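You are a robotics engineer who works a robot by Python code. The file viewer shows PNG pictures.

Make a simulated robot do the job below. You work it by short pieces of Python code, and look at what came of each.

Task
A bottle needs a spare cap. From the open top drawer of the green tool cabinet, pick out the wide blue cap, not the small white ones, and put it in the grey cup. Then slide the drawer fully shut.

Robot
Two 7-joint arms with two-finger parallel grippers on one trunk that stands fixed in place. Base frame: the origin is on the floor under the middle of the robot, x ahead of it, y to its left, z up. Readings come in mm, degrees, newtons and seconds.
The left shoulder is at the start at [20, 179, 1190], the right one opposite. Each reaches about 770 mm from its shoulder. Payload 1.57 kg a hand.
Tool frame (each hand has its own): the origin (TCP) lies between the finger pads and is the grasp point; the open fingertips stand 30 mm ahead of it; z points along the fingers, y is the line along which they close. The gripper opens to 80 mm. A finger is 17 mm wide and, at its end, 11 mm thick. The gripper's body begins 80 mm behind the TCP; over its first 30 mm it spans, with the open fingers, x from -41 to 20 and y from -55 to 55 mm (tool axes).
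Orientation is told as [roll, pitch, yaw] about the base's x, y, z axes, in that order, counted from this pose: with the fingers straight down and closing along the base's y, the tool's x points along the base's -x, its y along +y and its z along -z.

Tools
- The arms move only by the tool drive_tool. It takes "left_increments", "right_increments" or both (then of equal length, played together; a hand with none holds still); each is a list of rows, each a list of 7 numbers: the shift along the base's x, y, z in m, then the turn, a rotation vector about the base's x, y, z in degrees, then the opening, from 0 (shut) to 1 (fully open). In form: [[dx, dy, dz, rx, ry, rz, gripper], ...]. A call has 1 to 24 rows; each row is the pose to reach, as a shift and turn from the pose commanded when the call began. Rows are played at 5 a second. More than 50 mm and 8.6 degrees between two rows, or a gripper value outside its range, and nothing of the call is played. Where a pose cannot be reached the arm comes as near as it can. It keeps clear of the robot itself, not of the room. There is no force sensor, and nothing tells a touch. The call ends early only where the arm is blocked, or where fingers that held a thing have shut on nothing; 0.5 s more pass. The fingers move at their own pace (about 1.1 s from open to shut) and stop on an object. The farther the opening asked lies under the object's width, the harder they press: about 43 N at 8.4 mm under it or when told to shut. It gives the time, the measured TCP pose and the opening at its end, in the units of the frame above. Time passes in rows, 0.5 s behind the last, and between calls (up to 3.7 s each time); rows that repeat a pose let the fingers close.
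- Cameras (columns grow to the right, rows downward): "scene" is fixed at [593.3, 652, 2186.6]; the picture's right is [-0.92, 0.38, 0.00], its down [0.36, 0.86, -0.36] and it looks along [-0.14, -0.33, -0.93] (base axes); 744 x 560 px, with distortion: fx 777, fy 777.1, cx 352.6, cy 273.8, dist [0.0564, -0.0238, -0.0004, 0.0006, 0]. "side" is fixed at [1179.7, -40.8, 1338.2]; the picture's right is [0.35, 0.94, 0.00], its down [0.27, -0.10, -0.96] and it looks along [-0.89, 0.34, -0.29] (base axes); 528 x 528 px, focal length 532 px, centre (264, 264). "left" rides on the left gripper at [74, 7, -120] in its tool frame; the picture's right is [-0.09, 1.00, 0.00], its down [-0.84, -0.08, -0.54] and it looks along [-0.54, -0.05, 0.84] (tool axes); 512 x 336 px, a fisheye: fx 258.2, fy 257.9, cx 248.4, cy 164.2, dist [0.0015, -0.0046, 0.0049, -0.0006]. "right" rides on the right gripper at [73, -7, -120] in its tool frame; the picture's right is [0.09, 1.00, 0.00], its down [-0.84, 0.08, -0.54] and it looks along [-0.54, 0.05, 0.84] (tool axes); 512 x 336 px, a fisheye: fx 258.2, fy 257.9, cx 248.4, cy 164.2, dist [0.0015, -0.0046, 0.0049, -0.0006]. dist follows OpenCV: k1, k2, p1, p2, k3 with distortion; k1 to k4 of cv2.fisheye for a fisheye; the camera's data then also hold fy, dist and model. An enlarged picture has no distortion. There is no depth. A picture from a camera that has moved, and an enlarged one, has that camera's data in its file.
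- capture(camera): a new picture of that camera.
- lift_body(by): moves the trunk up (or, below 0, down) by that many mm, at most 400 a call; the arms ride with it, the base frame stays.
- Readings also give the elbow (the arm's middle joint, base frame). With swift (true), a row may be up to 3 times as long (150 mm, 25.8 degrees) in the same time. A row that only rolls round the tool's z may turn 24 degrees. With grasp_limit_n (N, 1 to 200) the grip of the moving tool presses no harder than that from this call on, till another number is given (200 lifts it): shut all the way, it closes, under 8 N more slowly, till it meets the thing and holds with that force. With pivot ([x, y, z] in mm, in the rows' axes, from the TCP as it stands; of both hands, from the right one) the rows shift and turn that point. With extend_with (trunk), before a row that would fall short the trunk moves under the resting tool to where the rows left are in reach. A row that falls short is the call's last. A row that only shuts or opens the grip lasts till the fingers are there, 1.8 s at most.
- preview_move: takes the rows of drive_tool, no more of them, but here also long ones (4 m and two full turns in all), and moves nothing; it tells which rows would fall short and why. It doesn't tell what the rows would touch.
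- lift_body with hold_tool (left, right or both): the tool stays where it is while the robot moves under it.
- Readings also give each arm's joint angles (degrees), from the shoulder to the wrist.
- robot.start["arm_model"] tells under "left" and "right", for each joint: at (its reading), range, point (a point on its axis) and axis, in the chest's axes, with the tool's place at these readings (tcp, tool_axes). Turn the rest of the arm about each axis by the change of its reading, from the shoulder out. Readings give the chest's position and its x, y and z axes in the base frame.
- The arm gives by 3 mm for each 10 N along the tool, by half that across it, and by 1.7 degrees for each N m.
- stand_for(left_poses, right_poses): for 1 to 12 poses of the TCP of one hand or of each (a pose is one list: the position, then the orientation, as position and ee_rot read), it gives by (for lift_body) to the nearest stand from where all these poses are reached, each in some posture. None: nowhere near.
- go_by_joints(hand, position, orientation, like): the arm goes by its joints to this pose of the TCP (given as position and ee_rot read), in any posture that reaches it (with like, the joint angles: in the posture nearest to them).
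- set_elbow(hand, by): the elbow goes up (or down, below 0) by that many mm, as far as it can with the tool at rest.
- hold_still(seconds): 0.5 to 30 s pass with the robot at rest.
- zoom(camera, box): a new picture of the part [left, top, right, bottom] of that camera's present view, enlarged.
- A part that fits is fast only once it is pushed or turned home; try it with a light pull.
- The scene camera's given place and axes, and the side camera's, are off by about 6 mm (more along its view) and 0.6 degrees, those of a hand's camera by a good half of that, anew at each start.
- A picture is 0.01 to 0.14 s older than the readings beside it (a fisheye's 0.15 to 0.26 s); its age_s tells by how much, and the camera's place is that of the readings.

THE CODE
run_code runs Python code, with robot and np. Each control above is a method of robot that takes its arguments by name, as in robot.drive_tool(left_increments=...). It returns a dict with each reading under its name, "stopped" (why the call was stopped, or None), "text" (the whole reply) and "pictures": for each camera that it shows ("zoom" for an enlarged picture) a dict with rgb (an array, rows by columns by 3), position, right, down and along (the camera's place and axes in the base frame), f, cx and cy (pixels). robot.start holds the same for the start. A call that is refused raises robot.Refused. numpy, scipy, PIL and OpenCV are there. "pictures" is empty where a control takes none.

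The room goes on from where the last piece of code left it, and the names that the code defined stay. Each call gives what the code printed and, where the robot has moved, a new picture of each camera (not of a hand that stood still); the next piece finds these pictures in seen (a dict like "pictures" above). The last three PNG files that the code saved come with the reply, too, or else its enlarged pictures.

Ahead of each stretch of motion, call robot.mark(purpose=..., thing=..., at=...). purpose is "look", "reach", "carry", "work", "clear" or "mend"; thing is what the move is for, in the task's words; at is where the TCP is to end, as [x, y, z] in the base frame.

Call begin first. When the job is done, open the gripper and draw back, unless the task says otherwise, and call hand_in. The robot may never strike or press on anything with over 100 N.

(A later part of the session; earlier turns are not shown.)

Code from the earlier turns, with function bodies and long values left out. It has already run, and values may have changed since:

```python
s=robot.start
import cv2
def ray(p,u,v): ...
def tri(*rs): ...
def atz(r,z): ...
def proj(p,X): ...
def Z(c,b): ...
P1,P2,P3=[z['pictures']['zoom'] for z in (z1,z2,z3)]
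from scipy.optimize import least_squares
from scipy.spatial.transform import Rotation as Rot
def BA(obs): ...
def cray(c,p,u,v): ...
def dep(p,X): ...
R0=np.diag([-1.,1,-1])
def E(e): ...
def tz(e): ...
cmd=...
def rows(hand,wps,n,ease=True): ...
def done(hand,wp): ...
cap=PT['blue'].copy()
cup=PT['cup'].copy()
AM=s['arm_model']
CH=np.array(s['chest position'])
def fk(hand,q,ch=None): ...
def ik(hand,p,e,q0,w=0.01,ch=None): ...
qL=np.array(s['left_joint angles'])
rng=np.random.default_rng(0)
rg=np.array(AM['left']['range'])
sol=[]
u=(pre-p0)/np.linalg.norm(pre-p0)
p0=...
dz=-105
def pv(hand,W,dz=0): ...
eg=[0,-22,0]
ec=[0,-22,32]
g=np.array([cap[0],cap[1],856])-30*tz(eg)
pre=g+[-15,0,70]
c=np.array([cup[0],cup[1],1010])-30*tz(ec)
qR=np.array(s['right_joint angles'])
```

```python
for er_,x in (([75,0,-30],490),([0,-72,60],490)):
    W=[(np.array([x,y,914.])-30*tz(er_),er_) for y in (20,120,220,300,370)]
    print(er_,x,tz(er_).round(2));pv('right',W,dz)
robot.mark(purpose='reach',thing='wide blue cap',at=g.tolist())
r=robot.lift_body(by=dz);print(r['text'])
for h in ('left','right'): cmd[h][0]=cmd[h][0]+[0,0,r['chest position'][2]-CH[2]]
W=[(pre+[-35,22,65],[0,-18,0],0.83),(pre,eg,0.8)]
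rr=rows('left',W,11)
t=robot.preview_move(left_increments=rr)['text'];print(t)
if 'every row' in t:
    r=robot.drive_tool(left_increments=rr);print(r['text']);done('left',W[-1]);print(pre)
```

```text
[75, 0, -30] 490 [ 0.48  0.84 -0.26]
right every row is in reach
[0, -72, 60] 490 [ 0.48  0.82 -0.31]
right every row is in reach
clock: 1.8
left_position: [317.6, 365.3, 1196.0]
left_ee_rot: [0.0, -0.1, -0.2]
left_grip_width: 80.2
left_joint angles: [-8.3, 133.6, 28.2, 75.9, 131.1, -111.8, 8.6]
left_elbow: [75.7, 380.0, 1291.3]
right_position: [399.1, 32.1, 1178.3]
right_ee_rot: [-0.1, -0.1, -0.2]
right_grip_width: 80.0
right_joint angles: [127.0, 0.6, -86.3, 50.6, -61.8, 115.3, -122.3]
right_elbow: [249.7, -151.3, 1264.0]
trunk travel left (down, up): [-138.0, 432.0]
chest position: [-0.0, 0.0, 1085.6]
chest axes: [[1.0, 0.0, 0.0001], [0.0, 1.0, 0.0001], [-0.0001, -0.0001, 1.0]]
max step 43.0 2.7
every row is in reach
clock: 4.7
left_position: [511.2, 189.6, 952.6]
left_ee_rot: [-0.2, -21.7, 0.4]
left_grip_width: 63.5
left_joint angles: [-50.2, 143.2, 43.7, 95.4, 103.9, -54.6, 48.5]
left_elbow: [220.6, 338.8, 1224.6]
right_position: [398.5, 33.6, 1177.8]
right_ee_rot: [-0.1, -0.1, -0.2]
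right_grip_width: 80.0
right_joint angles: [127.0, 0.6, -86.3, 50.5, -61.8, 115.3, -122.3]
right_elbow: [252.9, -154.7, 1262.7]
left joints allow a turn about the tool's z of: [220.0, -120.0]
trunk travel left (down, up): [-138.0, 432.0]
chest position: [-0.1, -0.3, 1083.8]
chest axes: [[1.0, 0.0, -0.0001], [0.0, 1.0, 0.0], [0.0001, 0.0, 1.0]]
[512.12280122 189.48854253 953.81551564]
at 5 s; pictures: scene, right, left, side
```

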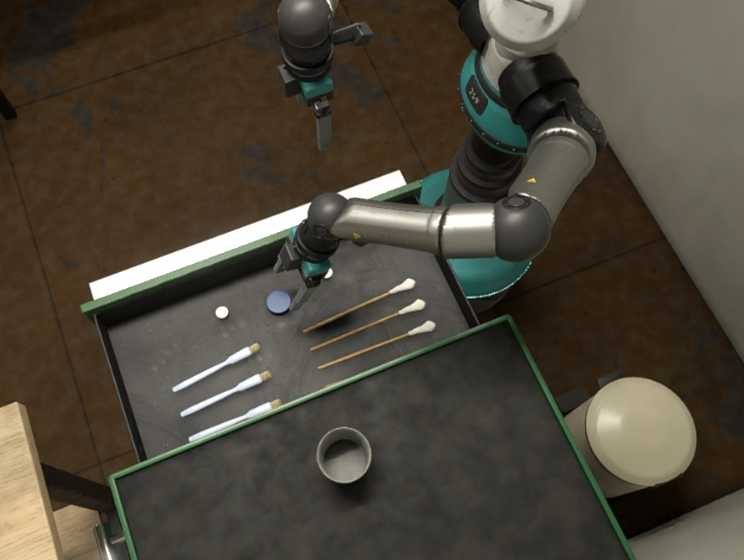

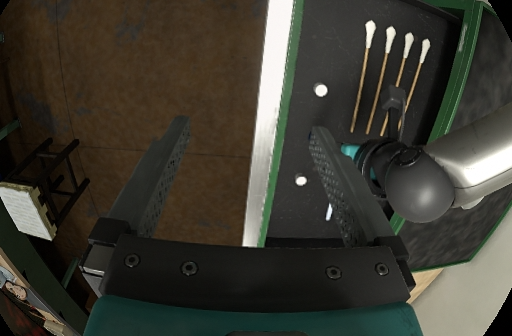

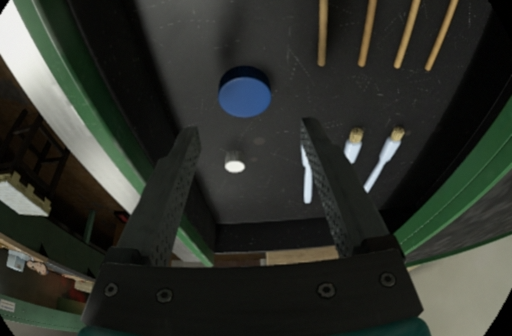

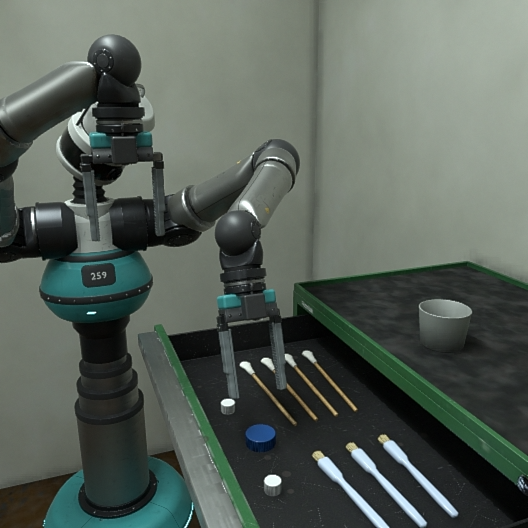

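```python
Q1=Z('left',[170,40,340,190]);Q2=Z('side',[205,360,315,470]);Q3=Z('scene',[250,260,330,330])
def tips(r,hand='left'):
    R=E(r[hand+'_ee_rot']).as_matrix()@R0;p=np.array(r[hand+'_position']);w=r[hand+'_grip_width']/2
    return {(x,round(y)):p+R@[x,y,30] for x in(-8.5,8.5) for y in(-w-11,-w,w,w+11)}
for k,X in tips(r).items(): print(k,X.round(1),[proj(Q,X).round() for Q in (Q1,Q2,Q3)])
print('cap',[proj(Q,cap).round() for Q in (Q1,Q2,Q3)])
```

```text
(-8.5, -43) [530.4 146.9 928. ] [array([ 67., 370.]), array([102., 191.]), array([253.,  76.])]
(-8.5, -32) [530.4 157.9 928. ] [array([110., 366.]), array([137., 184.]), array([271., 120.])]
(-8.5, 32) [530.  221.4 927.8] [array([366., 346.]), array([332., 145.]), array([378., 379.])]
(-8.5, 43) [529.9 232.4 927.7] [array([411., 342.]), array([365., 139.]), array([396., 425.])]
(8.5, -43) [514.6 146.8 921.7] [array([ 51., 308.]), array([ 87., 183.]), array([324.,  60.])]
(8.5, -32) [514.6 157.8 921.7] [array([ 97., 304.]), array([121., 176.]), array([342., 104.])]
(8.5, 32) [514.2 221.3 921.5] [array([367., 281.]), array([313., 138.]), array([449., 361.])]
(8.5, 43) [514.2 232.3 921.4] [array([415., 276.]), array([346., 132.]), array([468., 407.])]
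cap [array([232., 222.]), array([245., 351.]), array([312., 354.])]
at 5 s; pictures: 042_zoom.png, 043_zoom.png, 044_zoom.png
```

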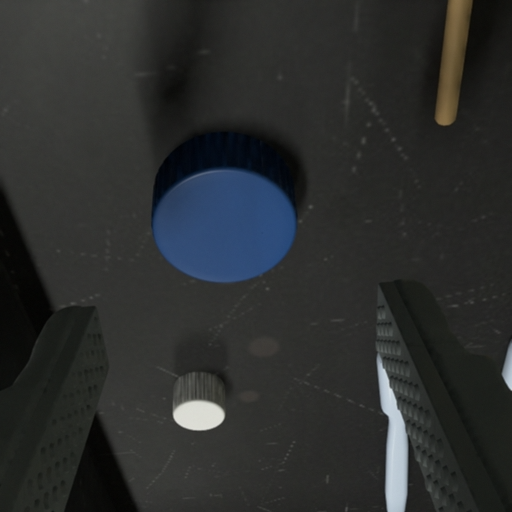

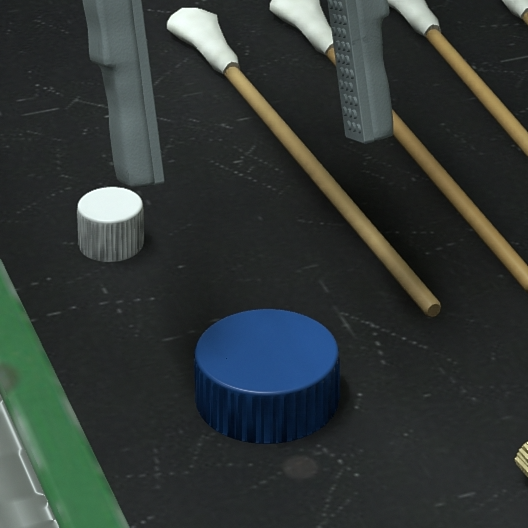

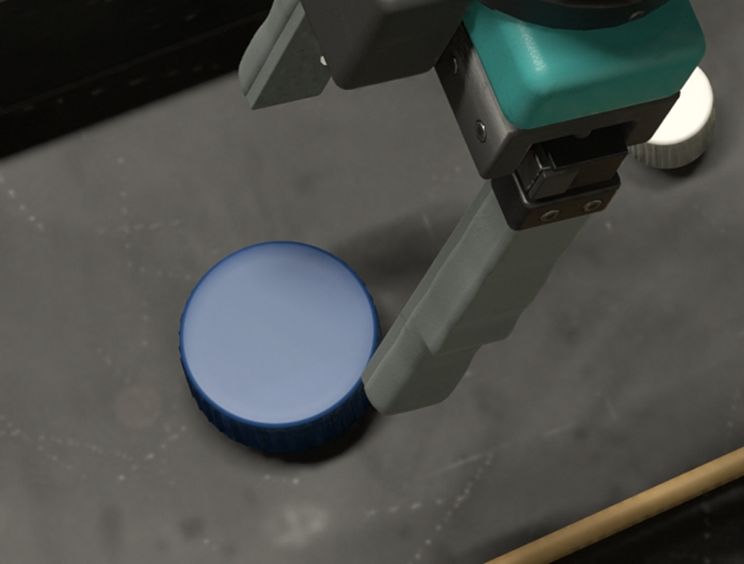

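```python
print('tipA',tri(ray(Q2,163,181),ray(Q3,253,109)),tri(cray('side',Q2,163,181),cray('scene',Q3,253,109)))
print('cap',tri(ray(Q2,267,350),ray(Q3,280,334)),tri(cray('side',Q2,267,350),cray('scene',Q3,280,334)))
print('cap by offsets',tri(ray(Q2,267-28,350+2.5),ray(Q3,280+18,334+7)),tri(ray(Q2,267-28,350+2.5),ray(Q3,280+18,334+7),ray(Q1,224-5,228-2)))
def circ(pts):
    A=np.c_[2*pts[:,:2],np.ones(len(pts))];x=np.linalg.lstsq(A,(pts[:,:2]**2).sum(1),rcond=None)[0]
    return x[:2].round(1),round(2*np.sqrt(x[2]+x[0]**2+x[1]**2),1)
for z in (863,867,871): print(z,circ(np.array([atz(ray(Q1,u-5,v-2),z) for u,v in [(152,223),(296,222),(224,168),(224,282)]])))
```

```text
tipA (array([535.5, 160.3, 933.3]), [4.5, 4.5]) (array([528.2, 160.3, 926.6]), [0.3, 0.3])
cap (array([546. , 189.2, 874.6]), [4.6, 4.6]) (array([538.3, 189.6, 867.1]), [0.1, 0.1])
cap by offsets (array([540.4, 186.4, 868.8]), [0.3, 0.3]) (array([539.7, 186. , 867.9]), [0.9, 0.5, 0.9])
863 (array([543.6, 185.1]), np.float64(45.5))
867 (array([540.4, 185.4]), np.float64(44.4))
871 (array([537.1, 185.6]), np.float64(43.4))
at 5 s; pictures: none, as the robot has not moved
```

```python
g=np.array([542.7,186.4,857.8])-30*tz(eg)
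robot.mark(purpose='reach',thing='wide blue cap',at=g.tolist())
W=[(g,eg,0.76)]
rr=rows('left',W,6);rr.append(rr[-1][:6]+[0.0])
t=robot.preview_move(left_increments=rr)['text'];print(t)
if 'every row' in t:
    r=robot.drive_tool(left_increments=rr,grasp_limit_n=20);print(r['text']);done('left',(g,eg,0.0));print(g)
    Z('left',[170,60,340,210]);Z('side',[205,370,315,480]);Z('scene',[250,260,330,330])
```

```text
max step 15.2 0.0
every row is in reach
clock: 7.7
left_position: [530.3, 186.4, 885.3]
left_ee_rot: [-0.1, -21.9, -0.2]
left_grip_width: 43.4
left_joint angles: [-59.4, 146.6, 41.3, 91.3, 98.9, -46.3, 51.0]
left_elbow: [250.3, 324.6, 1196.4]
right_position: [398.5, 33.6, 1177.7]
right_ee_rot: [-0.1, -0.1, -0.2]
right_grip_width: 80.0
right_joint angles: [127.0, 0.6, -86.2, 50.5, -61.8, 115.3, -122.3]
right_elbow: [252.9, -154.7, 1262.7]
left joints allow a turn about the tool's z of: [220.0, -120.0]
trunk travel left (down, up): [-138.0, 432.0]
chest position: [-0.2, -0.3, 1083.8]
chest axes: [[1.0, 0.0, 0.0], [0.0, 1.0, 0.0], [0.0, 0.0, 1.0]]
[531.4618022  186.4        885.61551564]
at 8 s; pictures: scene, left, side, 047_zoom.png, 048_zoom.png, 049_zoom.png
```

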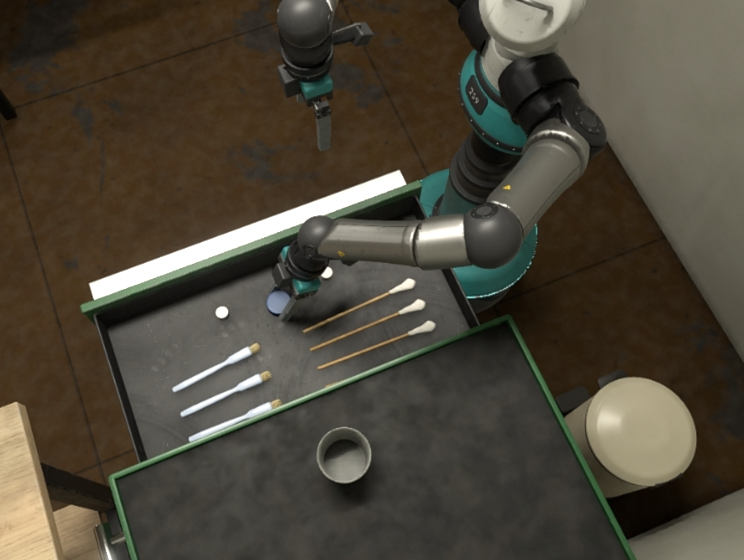

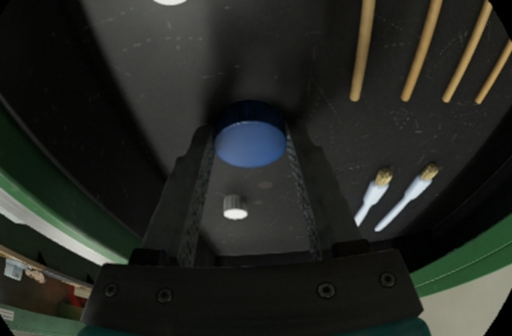

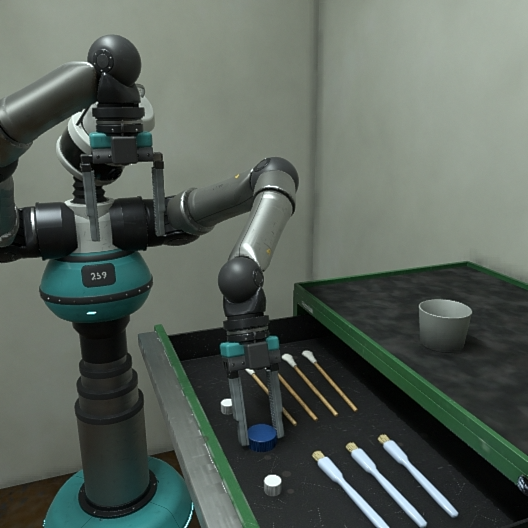

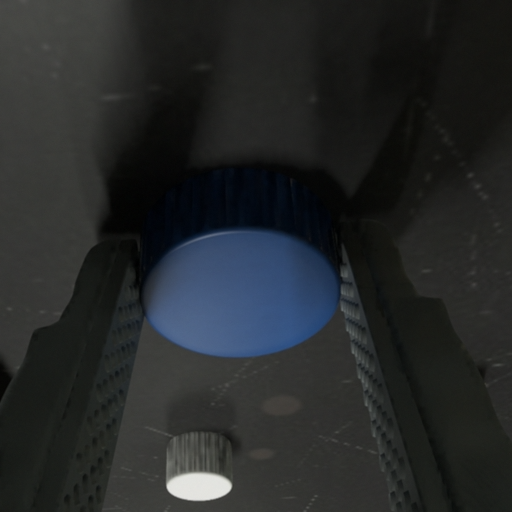

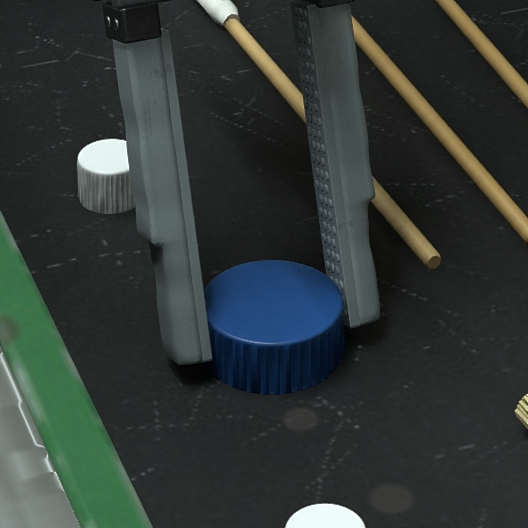

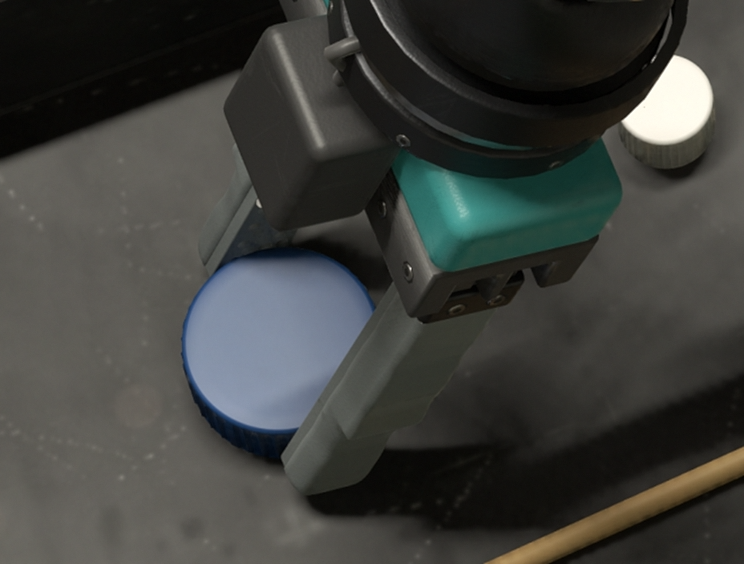

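```python
c=np.array([540,503,1012.])-30*tz(ec)
robot.mark(purpose='carry',thing='wide blue cap',at=c.tolist())
W=[(g+[-5,8,70],eg,0),([522,275,1050],[0,-22,9],0),([524,410,1096],[0,-22,24],0),(c+[0,0,38],ec,0)]
rr=rows('left',W,15)
t=robot.preview_move(left_increments=rr)['text'];print(t)
if 'every row' in t:
    r=robot.drive_tool(left_increments=rr);print(r['text']);done('left',W[-1]);print(W[-1])
    Q1=Z('left',[160,30,350,200]);Q2=Z('side',[390,250,500,360]);Q3=Z('scene',[295,410,395,500])
    for k,X in tips(r).items(): print(k,X.round(1),[proj(Q,X).round() for Q in (Q1,Q2,Q3)])
```

```text
max step 38.8 4.1
every row is in reach
clock: 11.2
left_position: [530.8, 499.0, 1076.6]
left_ee_rot: [0.2, -21.8, 32.0]
left_grip_width: 43.4
left_joint angles: [-55.0, 139.7, 42.8, 29.9, 116.7, -80.5, 13.9]
left_elbow: [222.9, 353.1, 1200.8]
right_position: [398.6, 33.3, 1177.8]
right_ee_rot: [-0.1, -0.1, -0.2]
right_grip_width: 80.0
right_joint angles: [127.0, 0.6, -86.2, 50.5, -61.8, 115.3, -122.3]
right_elbow: [252.9, -154.7, 1262.7]
left joints allow a turn about the tool's z of: [180.0, -160.0]
trunk travel left (down, up): [-138.0, 432.0]
chest position: [-0.1, -0.5, 1083.8]
chest axes: [[1.0, 0.0, -0.0001], [0.0, 1.0, 0.0002], [0.0001, -0.0002, 1.0]]
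(array([ 530.46946775,  497.04466249, 1077.81551564]), [0, -22, 32], 0)
(-8.5, -33) [ 564.2  481.5 1051.8] [array([131., 363.]), array([247., 229.]), array([253., 233.])]
(-8.5, -22) [ 558.4  490.8 1051.8] [array([168., 360.]), array([259., 219.]), array([292., 261.])]
(-8.5, 22) [ 535.4  527.6 1052. ] [array([319., 348.]), array([304., 182.]), array([447., 374.])]
(-8.5, 33) [ 529.5  536.9 1052. ] [array([358., 344.]), array([315., 173.]), array([487., 403.])]
(8.5, -33) [ 550.9  473.1 1045.5] [array([119., 309.]), array([197., 236.]), array([294., 180.])]
(8.5, -22) [ 545.   482.4 1045.5] [array([158., 306.]), array([209., 227.]), array([333., 208.])]
(8.5, 22) [ 522.   519.2 1045.7] [array([318., 292.]), array([255., 190.]), array([487., 320.])]
(8.5, 33) [ 516.1  528.5 1045.7] [array([359., 289.]), array([267., 182.]), array([527., 349.])]
at 11 s; pictures: scene, left, side, 053_zoom.png, 054_zoom.png, 055_zoom.png
```

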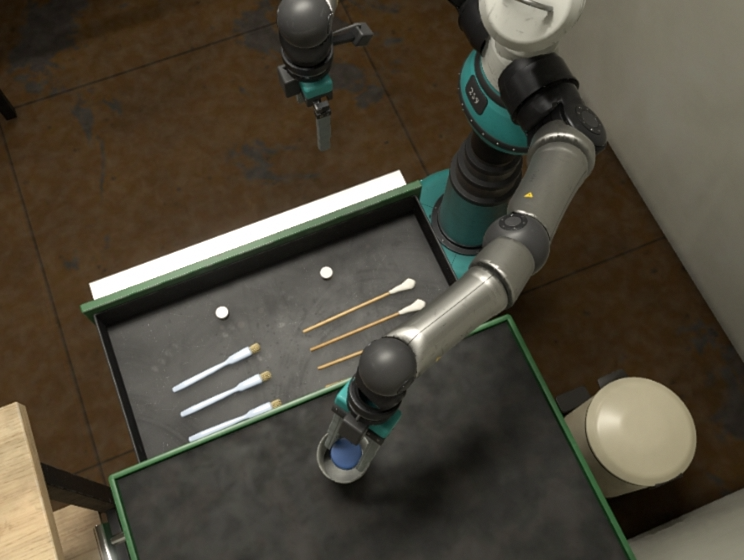

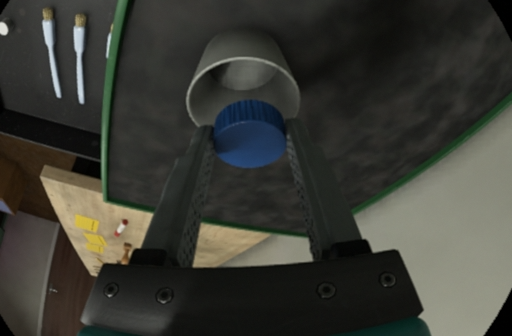

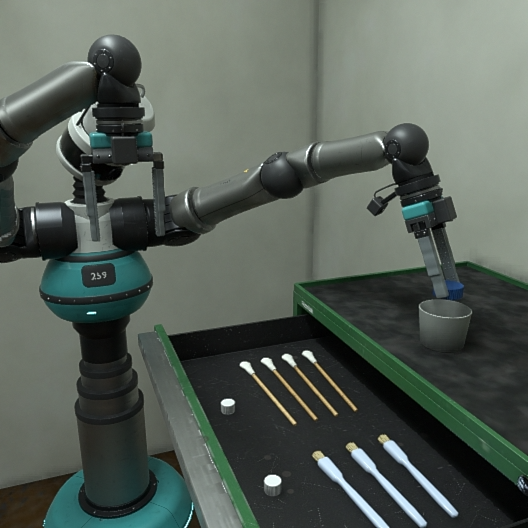

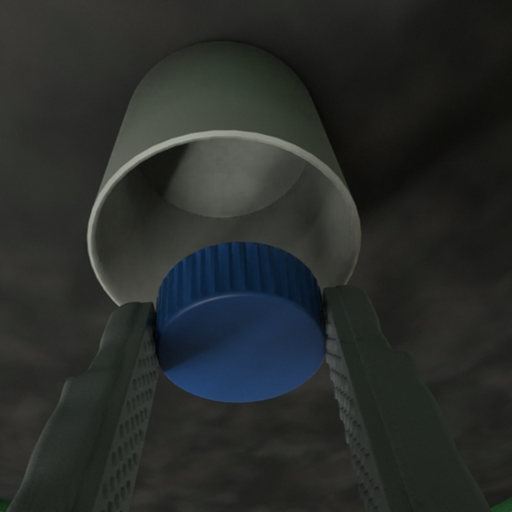

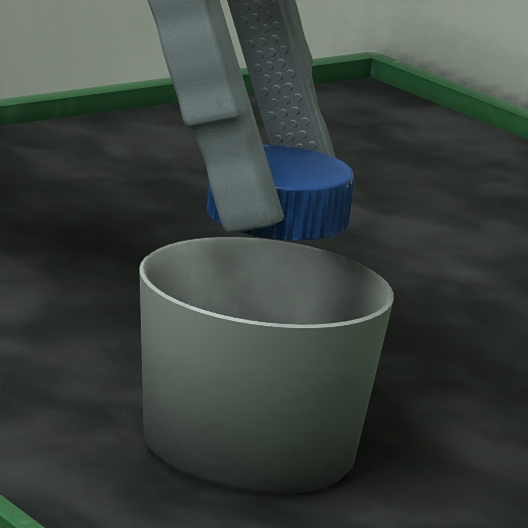

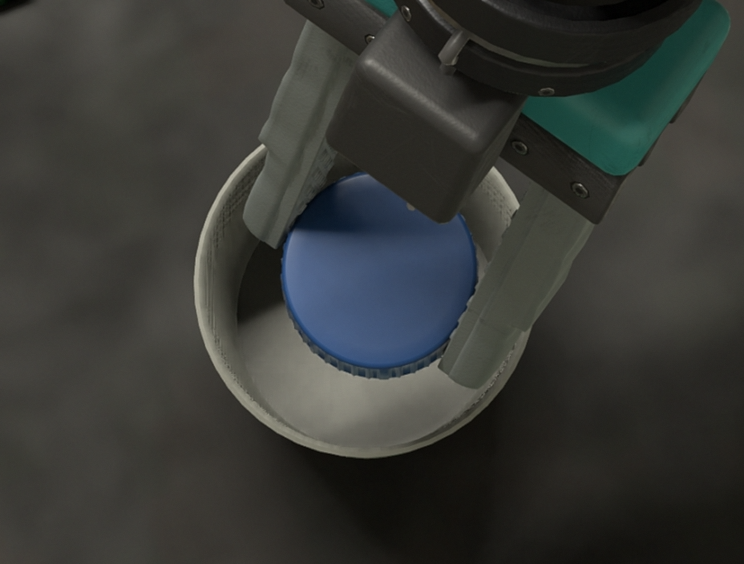

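```python
o,d=ray(P3,367,283);u3=proj(Q3,o+1000*d);print(u3)
print(tri(ray(Q3,u3[0]+12.5,u3[1]+10),ray(Q2,266.5-26,283+1.5)))
for z in (1016,1019,1022): print(z,circ(np.array([atz(ray(Q1,u-2.5,v+2),z) for u,v in [(87,240),(361,232),(222,130),(120,305),(348,283),(130,160),(315,157)]])))
print(np.mean(list(tips(r).values()),axis=0))
```

```text
[365.7313133  283.11273595]
(array([ 541.4,  500.8, 1021.4]), [0.2, 0.2])
1016 (array([545.5, 503.2]), np.float64(85.0))
1019 (array([543.1, 502. ]), np.float64(83.2))
1022 (array([540.8, 500.7]), np.float64(81.5))
[ 540.19258311  504.99262035 1048.74559489]
at 11 s; pictures: none, as the robot has not moved
```

```python
c=cmd['left'][0]+[2.9,-3,-38.5]
robot.mark(purpose='carry',thing='wide blue cap',at=c.tolist())
W=[(c+[-0.3,0.3,18],ec,0),(c,ec,0)]
rr=rows('left',W,5);rr.append(rr[-1][:6]+[0.61])
t=robot.preview_move(left_increments=rr)['text'];print(t)
if 'every row' in t:
    r=robot.drive_tool(left_increments=rr);print(r['text']);done('left',(c,ec,0.61));print(c)
    Q1=Z('left',[160,30,350,200]);Q2=Z('side',[390,250,500,360]);Q3=Z('scene',[295,410,395,500])
```

```text
max step 10.1 0.0
every row is in reach
clock: 12.8
left_position: [531.0, 494.0, 1039.1]
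left_ee_rot: [0.2, -22.1, 31.9]
left_grip_width: 47.3
left_joint angles: [-54.4, 135.4, 41.3, 41.2, 114.5, -74.2, 20.0]
left_elbow: [211.7, 369.7, 1196.1]
right_position: [398.3, 33.5, 1177.8]
right_ee_rot: [-0.1, -0.1, -0.2]
right_grip_width: 80.0
right_joint angles: [127.0, 0.6, -86.2, 50.5, -61.8, 115.3, -122.3]
right_elbow: [252.9, -154.7, 1262.7]
left joints allow a turn about the tool's z of: [190.0, -160.0]
trunk travel left (down, up): [-138.0, 432.0]
chest position: [-0.3, -0.4, 1083.8]
chest axes: [[1.0, 0.0, 0.0001], [0.0, 1.0, 0.0001], [-0.0001, -0.0001, 1.0]]
[ 533.36946775  494.04466249 1039.31551564]
at 13 s; pictures: scene, left, side, 059_zoom.png, 060_zoom.png, 061_zoom.png
```

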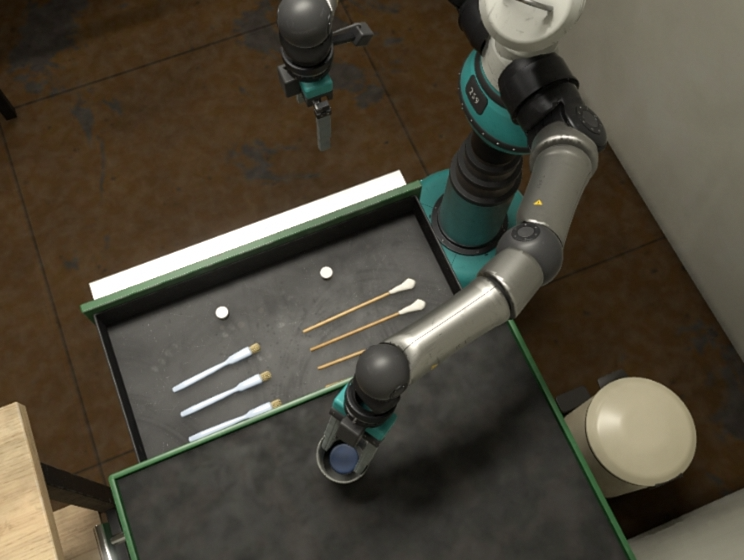

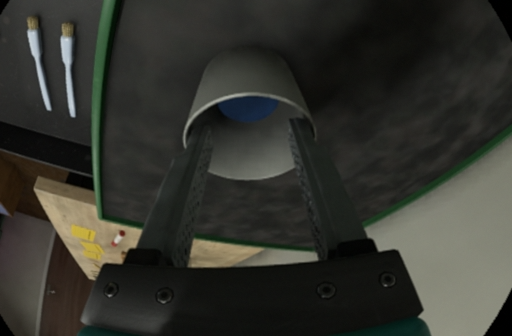

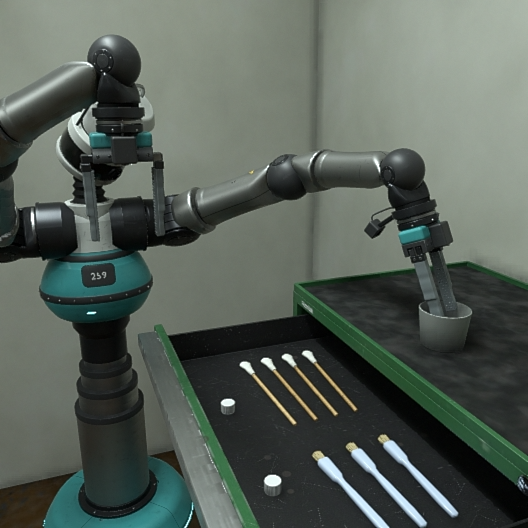

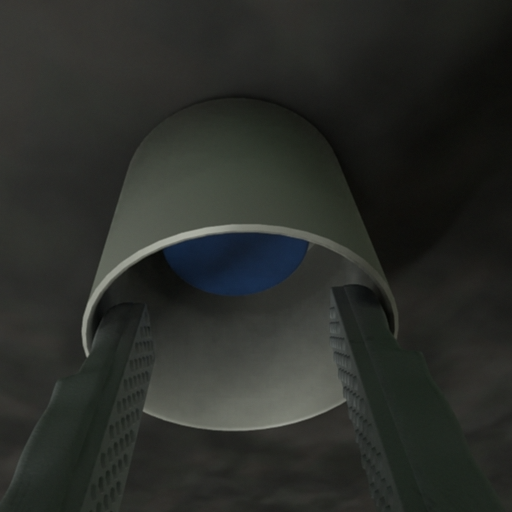

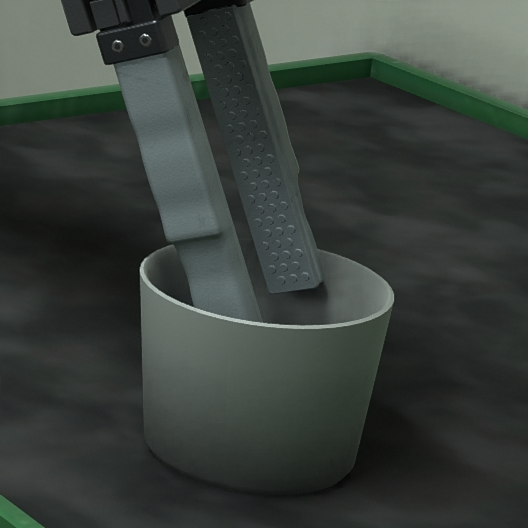

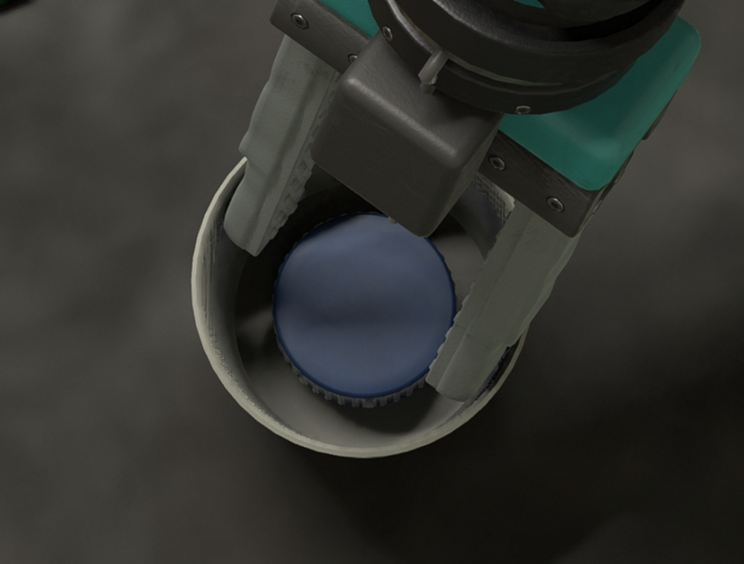

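```python
W=[(c+[-3,-2,35],ec,0.61),(c+[-30,-15,70],ec,0.75),([430,450,1130],ec,1.0)]
rl=rows('left',W,8)
tl=robot.preview_move(left_increments=rl)['text'];print(tl)
ep=[78,0,-28]
def pp(y): return np.array([490,y,914.5])-30*tz(ep)
WR=[([440,-8,1030],[45,0,-16],0.2),(pp(28),ep,0)]
pv('right',WR+[(pp(y),ep) for y in (120,220,300,350,375)])
rr=rows('right',WR,14)
t=robot.preview_move(right_increments=rr)['text'];print(t)
if 'every row' in tl and 'every row' in t:
    robot.mark(purpose='clear',thing='wide blue cap',at=[430,450,1130])
    r=robot.drive_tool(left_increments=rl);done('left',W[-1]);print(r['stopped'],r['left_position'])
    robot.mark(purpose='reach',thing='top drawer',at=pp(28).tolist())
    r=robot.drive_tool(right_increments=rr);print(r['text']);done('right',WR[-1]);print(pp(28))
    Q1=Z('right',[130,30,380,230]);Q2=Z('side',[80,320,230,470])
```

```text
max step 27.4 0.0
every row is in reach
right every row is in reach
max step 25.6 7.7
every row is in reach
None [428.8, 450.5, 1128.4]
clock: 18.2
left_position: [429.2, 449.3, 1128.1]
left_ee_rot: [-0.3, -21.8, 32.2]
left_grip_width: 52.3
left_joint angles: [-21.7, 123.5, 35.4, 75.8, 105.5, -88.0, 36.9]
left_elbow: [105.7, 413.2, 1237.6]
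right_position: [476.8, 2.3, 917.6]
right_ee_rot: [78.1, -0.2, -28.0]
right_grip_width: 0.1
right_joint angles: [62.9, 50.0, -79.3, 106.5, -68.1, 9.2, -132.4]
right_elbow: [210.0, -384.2, 995.8]
right joints allow a turn about the tool's z of: [360.0, -50.0]
trunk travel left (down, up): [-138.0, 432.0]
chest position: [-0.1, -0.9, 1084.5]
chest axes: [[1.0, 0.0, 0.0001], [0.0, 1.0, -0.0001], [-0.0001, 0.0001, 1.0]]
[476.22362552   2.09040791 920.73735072]
at 19 s; pictures: scene, right, left, side, 068_zoom.png, 069_zoom.png
```

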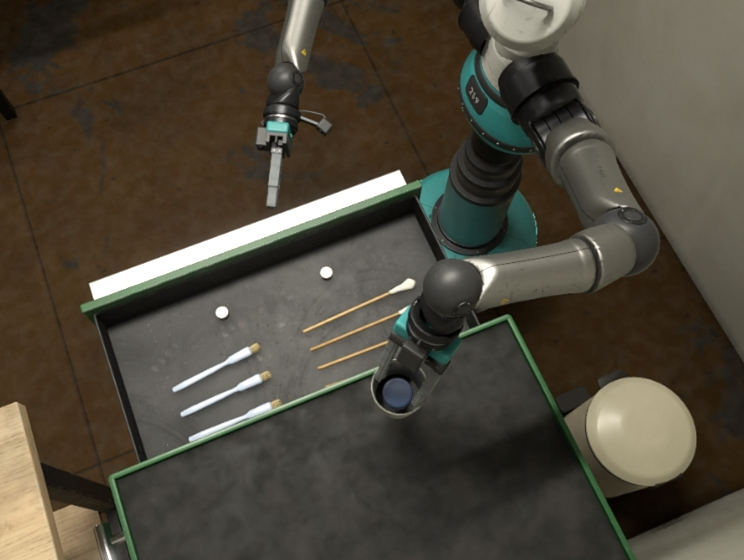

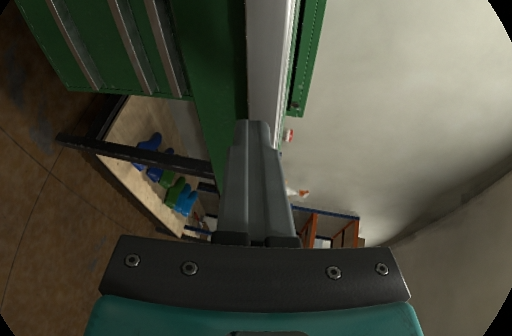

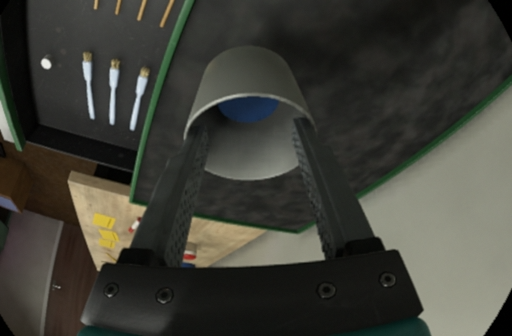

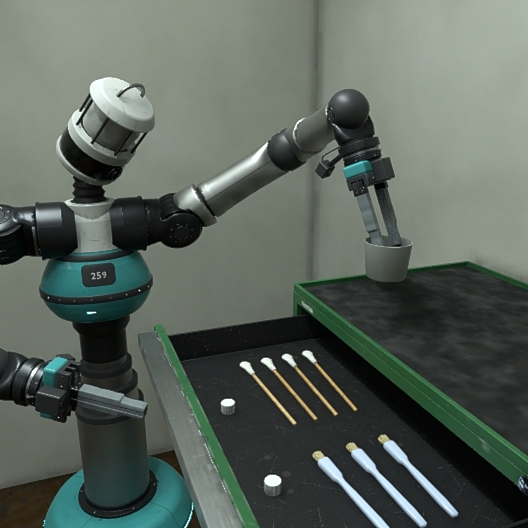

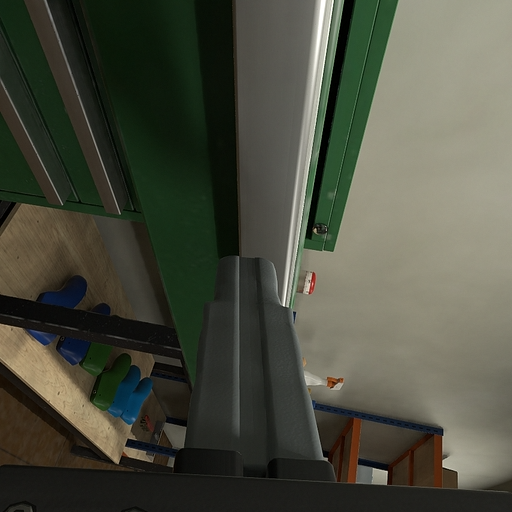

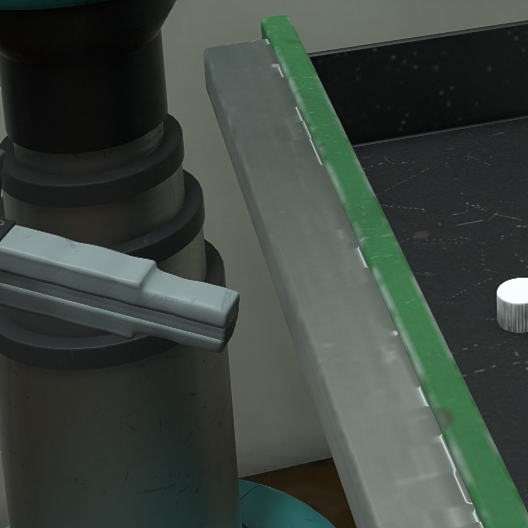

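```python
Q1=Z('left',[160,30,350,200]);Q2=Z('side',[335,190,445,300]);Q3=Z('scene',[350,345,450,435])
for k,X in tips(r).items(): print(k,X.round(1),[proj(Q,X).round() for Q in (Q1,Q2,Q3)])
```

```text
(-8.5, -37) [ 465.1  427.8 1103.6] [array([111., 355.]), array([205., 297.]), array([221., 212.])]
(-8.5, -26) [ 459.3  437.2 1103.5] [array([149., 351.]), array([220., 290.]), array([261., 240.])]
(-8.5, 26) [ 431.5  481.5 1103.3] [array([332., 336.]), array([283., 259.]), array([453., 374.])]
(-8.5, 37) [ 425.7  490.8 1103.2] [array([371., 333.]), array([296., 253.]), array([494., 403.])]
(8.5, -37) [ 451.8  419.4 1097.3] [array([ 98., 300.]), array([162., 307.]), array([259., 163.])]
(8.5, -26) [ 445.9  428.7 1097.2] [array([138., 297.]), array([176., 300.]), array([299., 191.])]
(8.5, 26) [ 418.1  473.1 1097. ] [array([331., 280.]), array([241., 269.]), array([490., 323.])]
(8.5, 37) [ 412.3  482.4 1096.9] [array([373., 276.]), array([254., 263.]), array([531., 351.])]
at 22 s; pictures: 071_zoom.png, 072_zoom.png, 073_zoom.png
```

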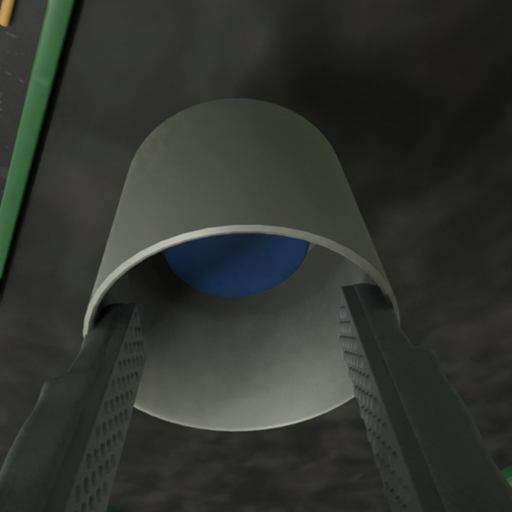

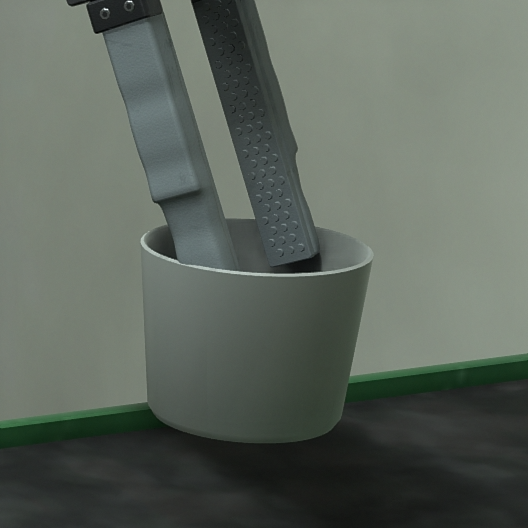

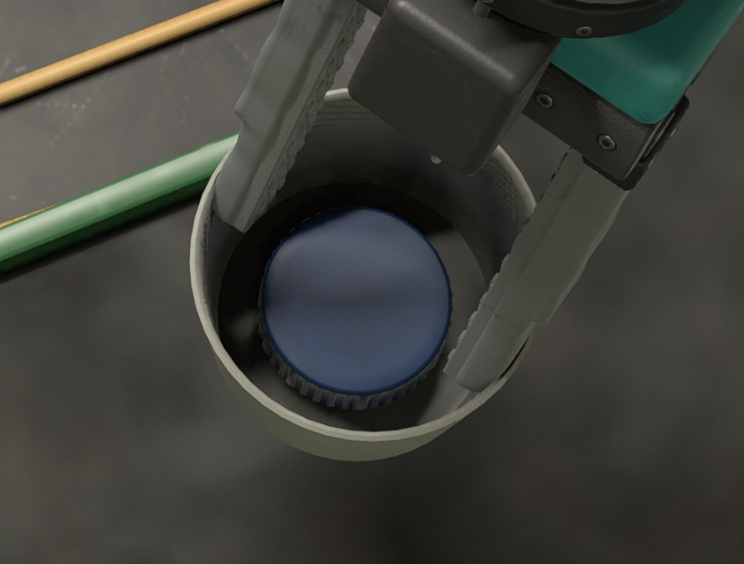

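```python
robot.mark(purpose='mend',thing='grey cup',at=c.tolist())
W=[(c+[-25,-11,55],ec,1.0),(c+[-1,0,20],ec,1.0),(c+[0,0,0.5],ec,1.0)]
rl=rows('left',W,12)
tl=robot.preview_move(left_increments=rl)['text'];print(tl)
if 'every row' in tl:
    r=robot.drive_tool(left_increments=rl);done('left',W[-1]);print(r['stopped'],r['left_position'],r['left_ee_rot'],r['left_grip_width'])
    if r['stopped'] is None and abs(r['left_position'][2]-1039.1)<2.5:
        r=robot.drive_tool(left_increments=[[0,0,0,0,0,0,0.35]]);cmd['left'][2]=0.35;print(r['text'])
    Q1=Z('left',[160,30,350,200]);Q2=Z('side',[390,250,500,360]);Q3=Z('scene',[295,410,395,500])
```

```text
max step 17.2 0.0
every row is in reach
None [532.0, 493.6, 1039.0] [0.1, -22.0, 32.1] 52.7
clock: 27.4
left_position: [532.0, 493.9, 1039.1]
left_ee_rot: [0.1, -22.0, 32.1]
left_grip_width: 28.0
left_joint angles: [-54.2, 135.2, 41.3, 41.7, 114.5, -74.2, 20.4]
left_elbow: [212.2, 370.7, 1196.0]
right_position: [476.6, 2.1, 917.5]
right_ee_rot: [78.1, -0.1, -28.0]
right_grip_width: 0.1
right_joint angles: [63.0, 50.0, -79.5, 106.5, -68.1, 9.2, -132.3]
right_elbow: [208.5, -384.7, 995.7]
left joints allow a turn about the tool's z of: [190.0, -160.0]
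trunk travel left (down, up): [-138.0, 432.0]
chest position: [0.0, -1.0, 1084.5]
chest axes: [[1.0, 0.0, 0.0], [0.0, 1.0, 0.0], [0.0, 0.0, 1.0]]
at 27 s; pictures: scene, left, side, 077_zoom.png, 078_zoom.png, 079_zoom.png
```

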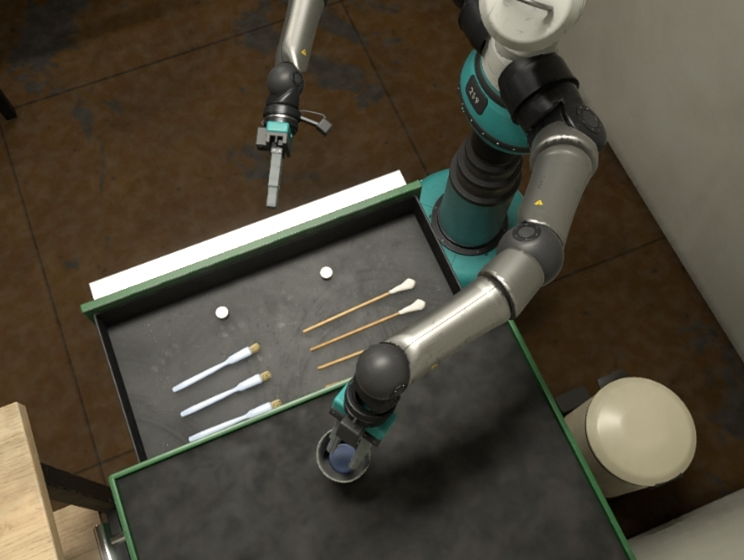

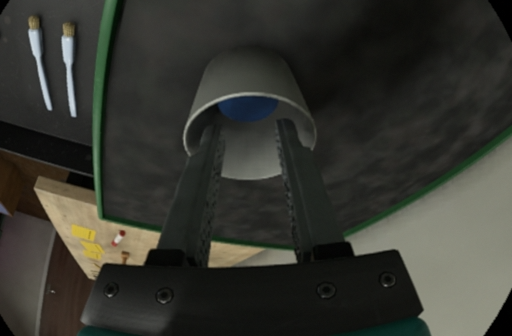

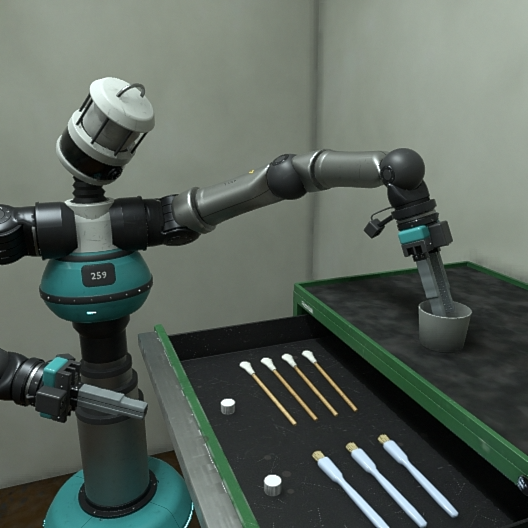

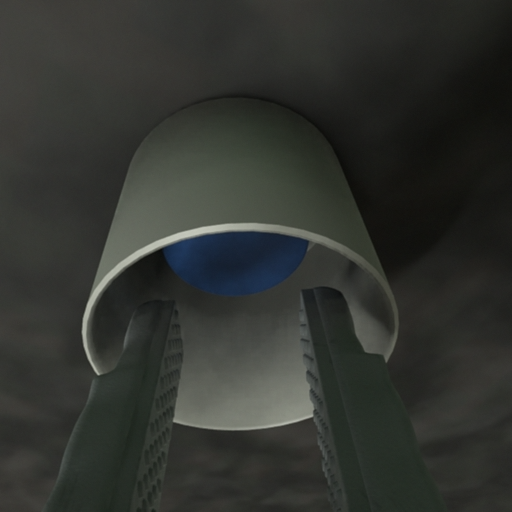

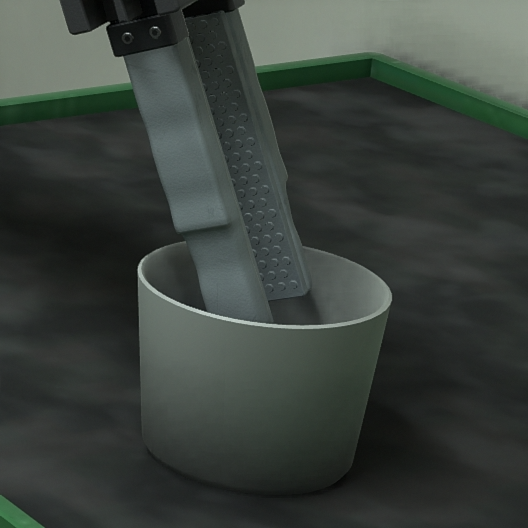

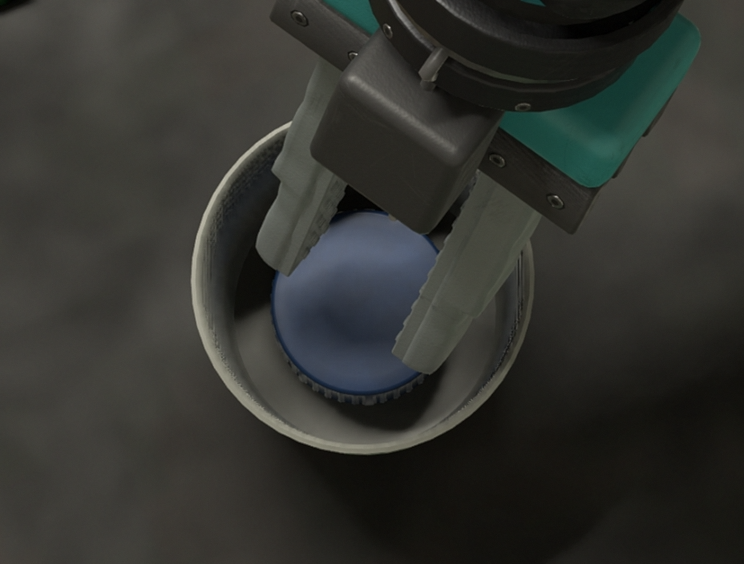

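```python
robot.mark(purpose='clear',thing='grey cup',at=[430,450,1130])
W=[(c+[-6,-4,35],ec,0.35),(c+[-35,-17,70],ec,0.35),([430,450,1130],ec,1.0)]
rl=rows('left',W,8)
r=robot.drive_tool(left_increments=rl);done('left',W[-1]);print(r['stopped'],r['left_position'],r['left_grip_width'])
Q1=Z('right',[130,40,230,130]);Q2=Z('right',[220,60,330,160]);Q3=Z('scene',[235,170,315,240])
for k,X in tips(r,'right').items(): print(k,X.round(1),[proj(Q,X).round() for Q in (Q2,Q3)])
```

```text
max step 26.9 0.0
None [430.7, 449.2, 1129.1] 79.8
(-8.5, -11) [497.   22.  900.4] [array([ 51., 422.]), array([332., 319.])]
(-8.5, 0) [498.1  24.  911.3] [array([123., 428.]), array([325., 308.])]
(-8.5, 11) [499.1  26.  922. ] [array([193., 434.]), array([319., 296.])]
(8.5, -11) [482.   30.  900.4] [array([ 58., 321.]), array([406., 326.])]
(8.5, 0) [483.1  32.  911.2] [array([133., 327.]), array([400., 314.])]
(8.5, 11) [484.1  34.  922. ] [array([207., 334.]), array([395., 302.])]
at 29 s; pictures: scene, left, side, 082_zoom.png, 083_zoom.png, 084_zoom.png
```

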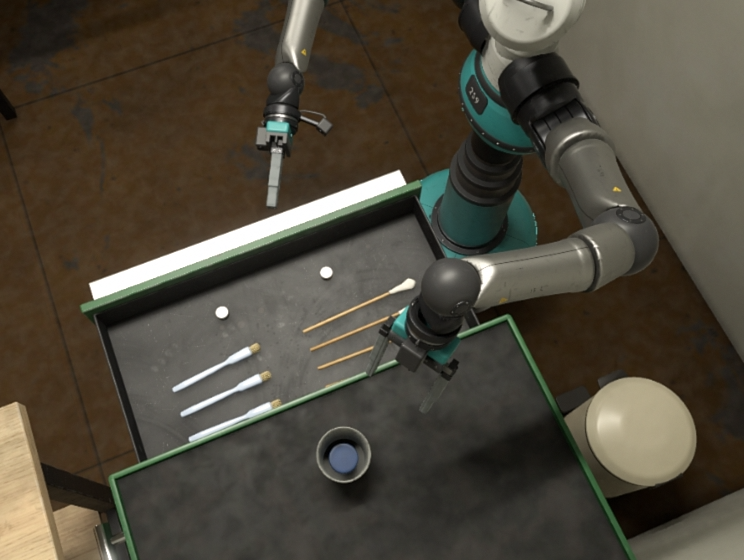

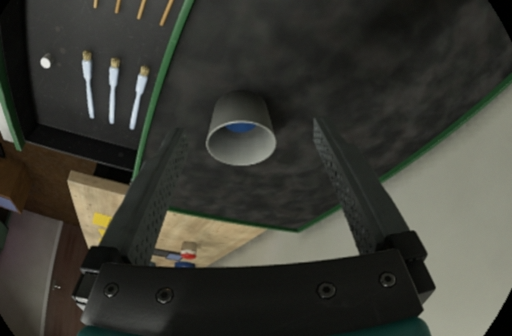

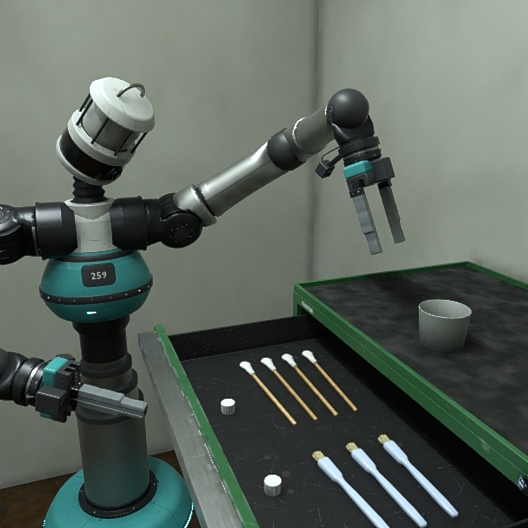

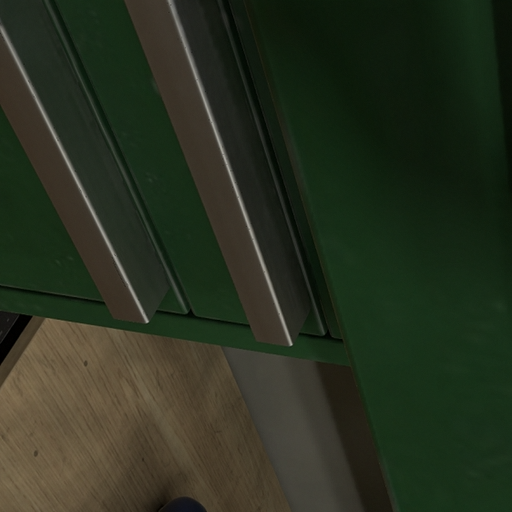

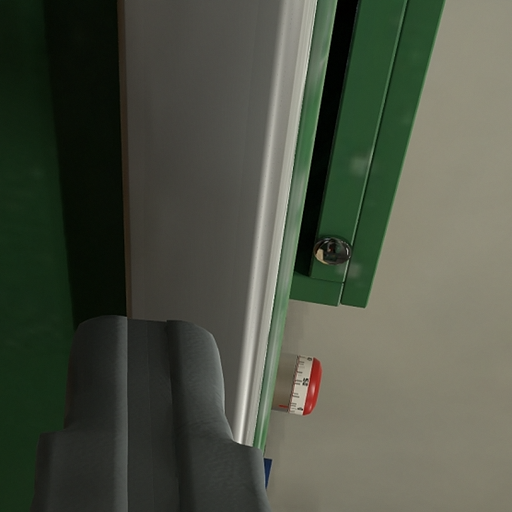

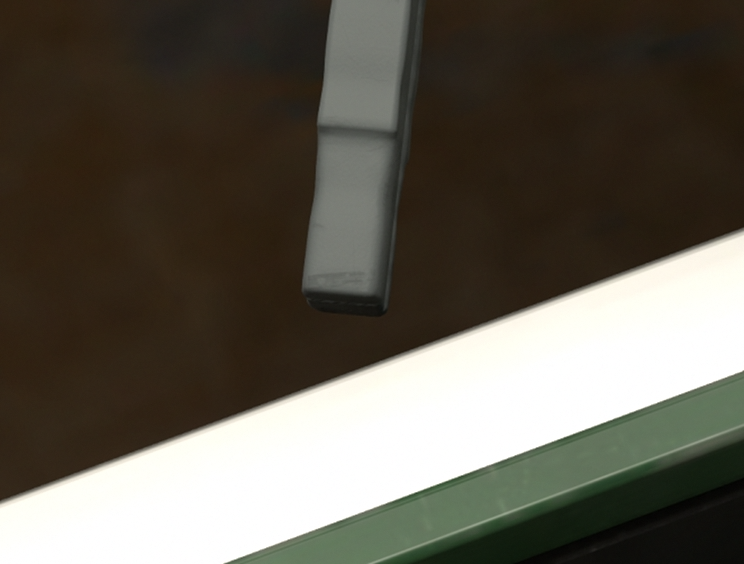

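```python
def at(r_,i,v):
    o,d=r_;return (o+d*(v-o[i])/d[i]).round(1)
print('lip bottom',at(ray(Q2,130+5,260+7),1,54),'top',at(ray(Q2,268+5,260+7),1,54))
for uv in ((291,345),(147,322)): print('lower pulls',at(ray(Q1,uv[0]+5,uv[1]+7),0,831),at(ray(Q1,*uv),0,831))
print('lower fronts',at(ray(Q1,190+5,314+7),0,855),at(ray(Q1,326+5,335+7),0,855))
print('cab corner',at(ray(Q2,366+5,307+7),0,877))
print('pull y',atz(ray(Q3,400+13,355+8),925))
```

```text
lip bottom [495.   54.  906.4] top [489.6  54.  929.1]
lower pulls [831.  347.8 652.7] [831.  352.5 647.7]
lower pulls [831.  347.  560.4] [831.  351.8 555. ]
lower fronts [855.  380.4 565.5] [855.  381.6 657. ]
cab corner [877.  384.9 973.2]
pull y [485.9  50.9 925. ]
at 29 s; pictures: none, as the robot has not moved
```

```python
def pp(y): return np.array([490,y,913.])-30*tz(ep)
robot.mark(purpose='work',thing='top drawer',at=pp(348).tolist())
WR=[(pp(45),ep,0),(pp(348),ep,0)]
rr=rows('right',WR,24)
t=robot.preview_move(right_increments=rr)['text'];print(t)
if 'every row' in t:
    r=robot.drive_tool(right_increments=rr);print(r['text']);done('right',WR[-1]);print(pp(348))
    Q1=Z('right',[130,60,380,230]);Q2=Z('side',[260,265,350,355]);Q3=Z('scene',[80,420,180,500])
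```

```text
max step 17.6 0.0
every row is in reach
clock: 34.5
left_position: [429.5, 448.1, 1128.7]
left_ee_rot: [0.0, -21.8, 32.0]
left_grip_width: 79.8
left_joint angles: [-22.1, 124.0, 35.5, 75.5, 105.6, -88.0, 36.8]
left_elbow: [108.4, 411.8, 1238.9]
right_position: [475.0, 319.8, 917.7]
right_ee_rot: [78.1, -0.1, -27.9]
right_grip_width: 0.1
right_joint angles: [90.9, -12.6, -119.3, 67.7, -31.0, -20.4, -131.1]
right_elbow: [301.8, -92.0, 1073.4]
right joints allow a turn about the tool's z of: [220.0, -70.0]
trunk travel left (down, up): [-138.0, 432.0]
chest position: [0.4, -0.3, 1084.1]
chest axes: [[1.0, -0.0001, 0.0003], [0.0001, 1.0, 0.001], [-0.0003, -0.001, 1.0]]
[476.22362552 322.09040791 919.23735072]
at 35 s; pictures: scene, right, side, 088_zoom.png, 089_zoom.png, 090_zoom.png
```

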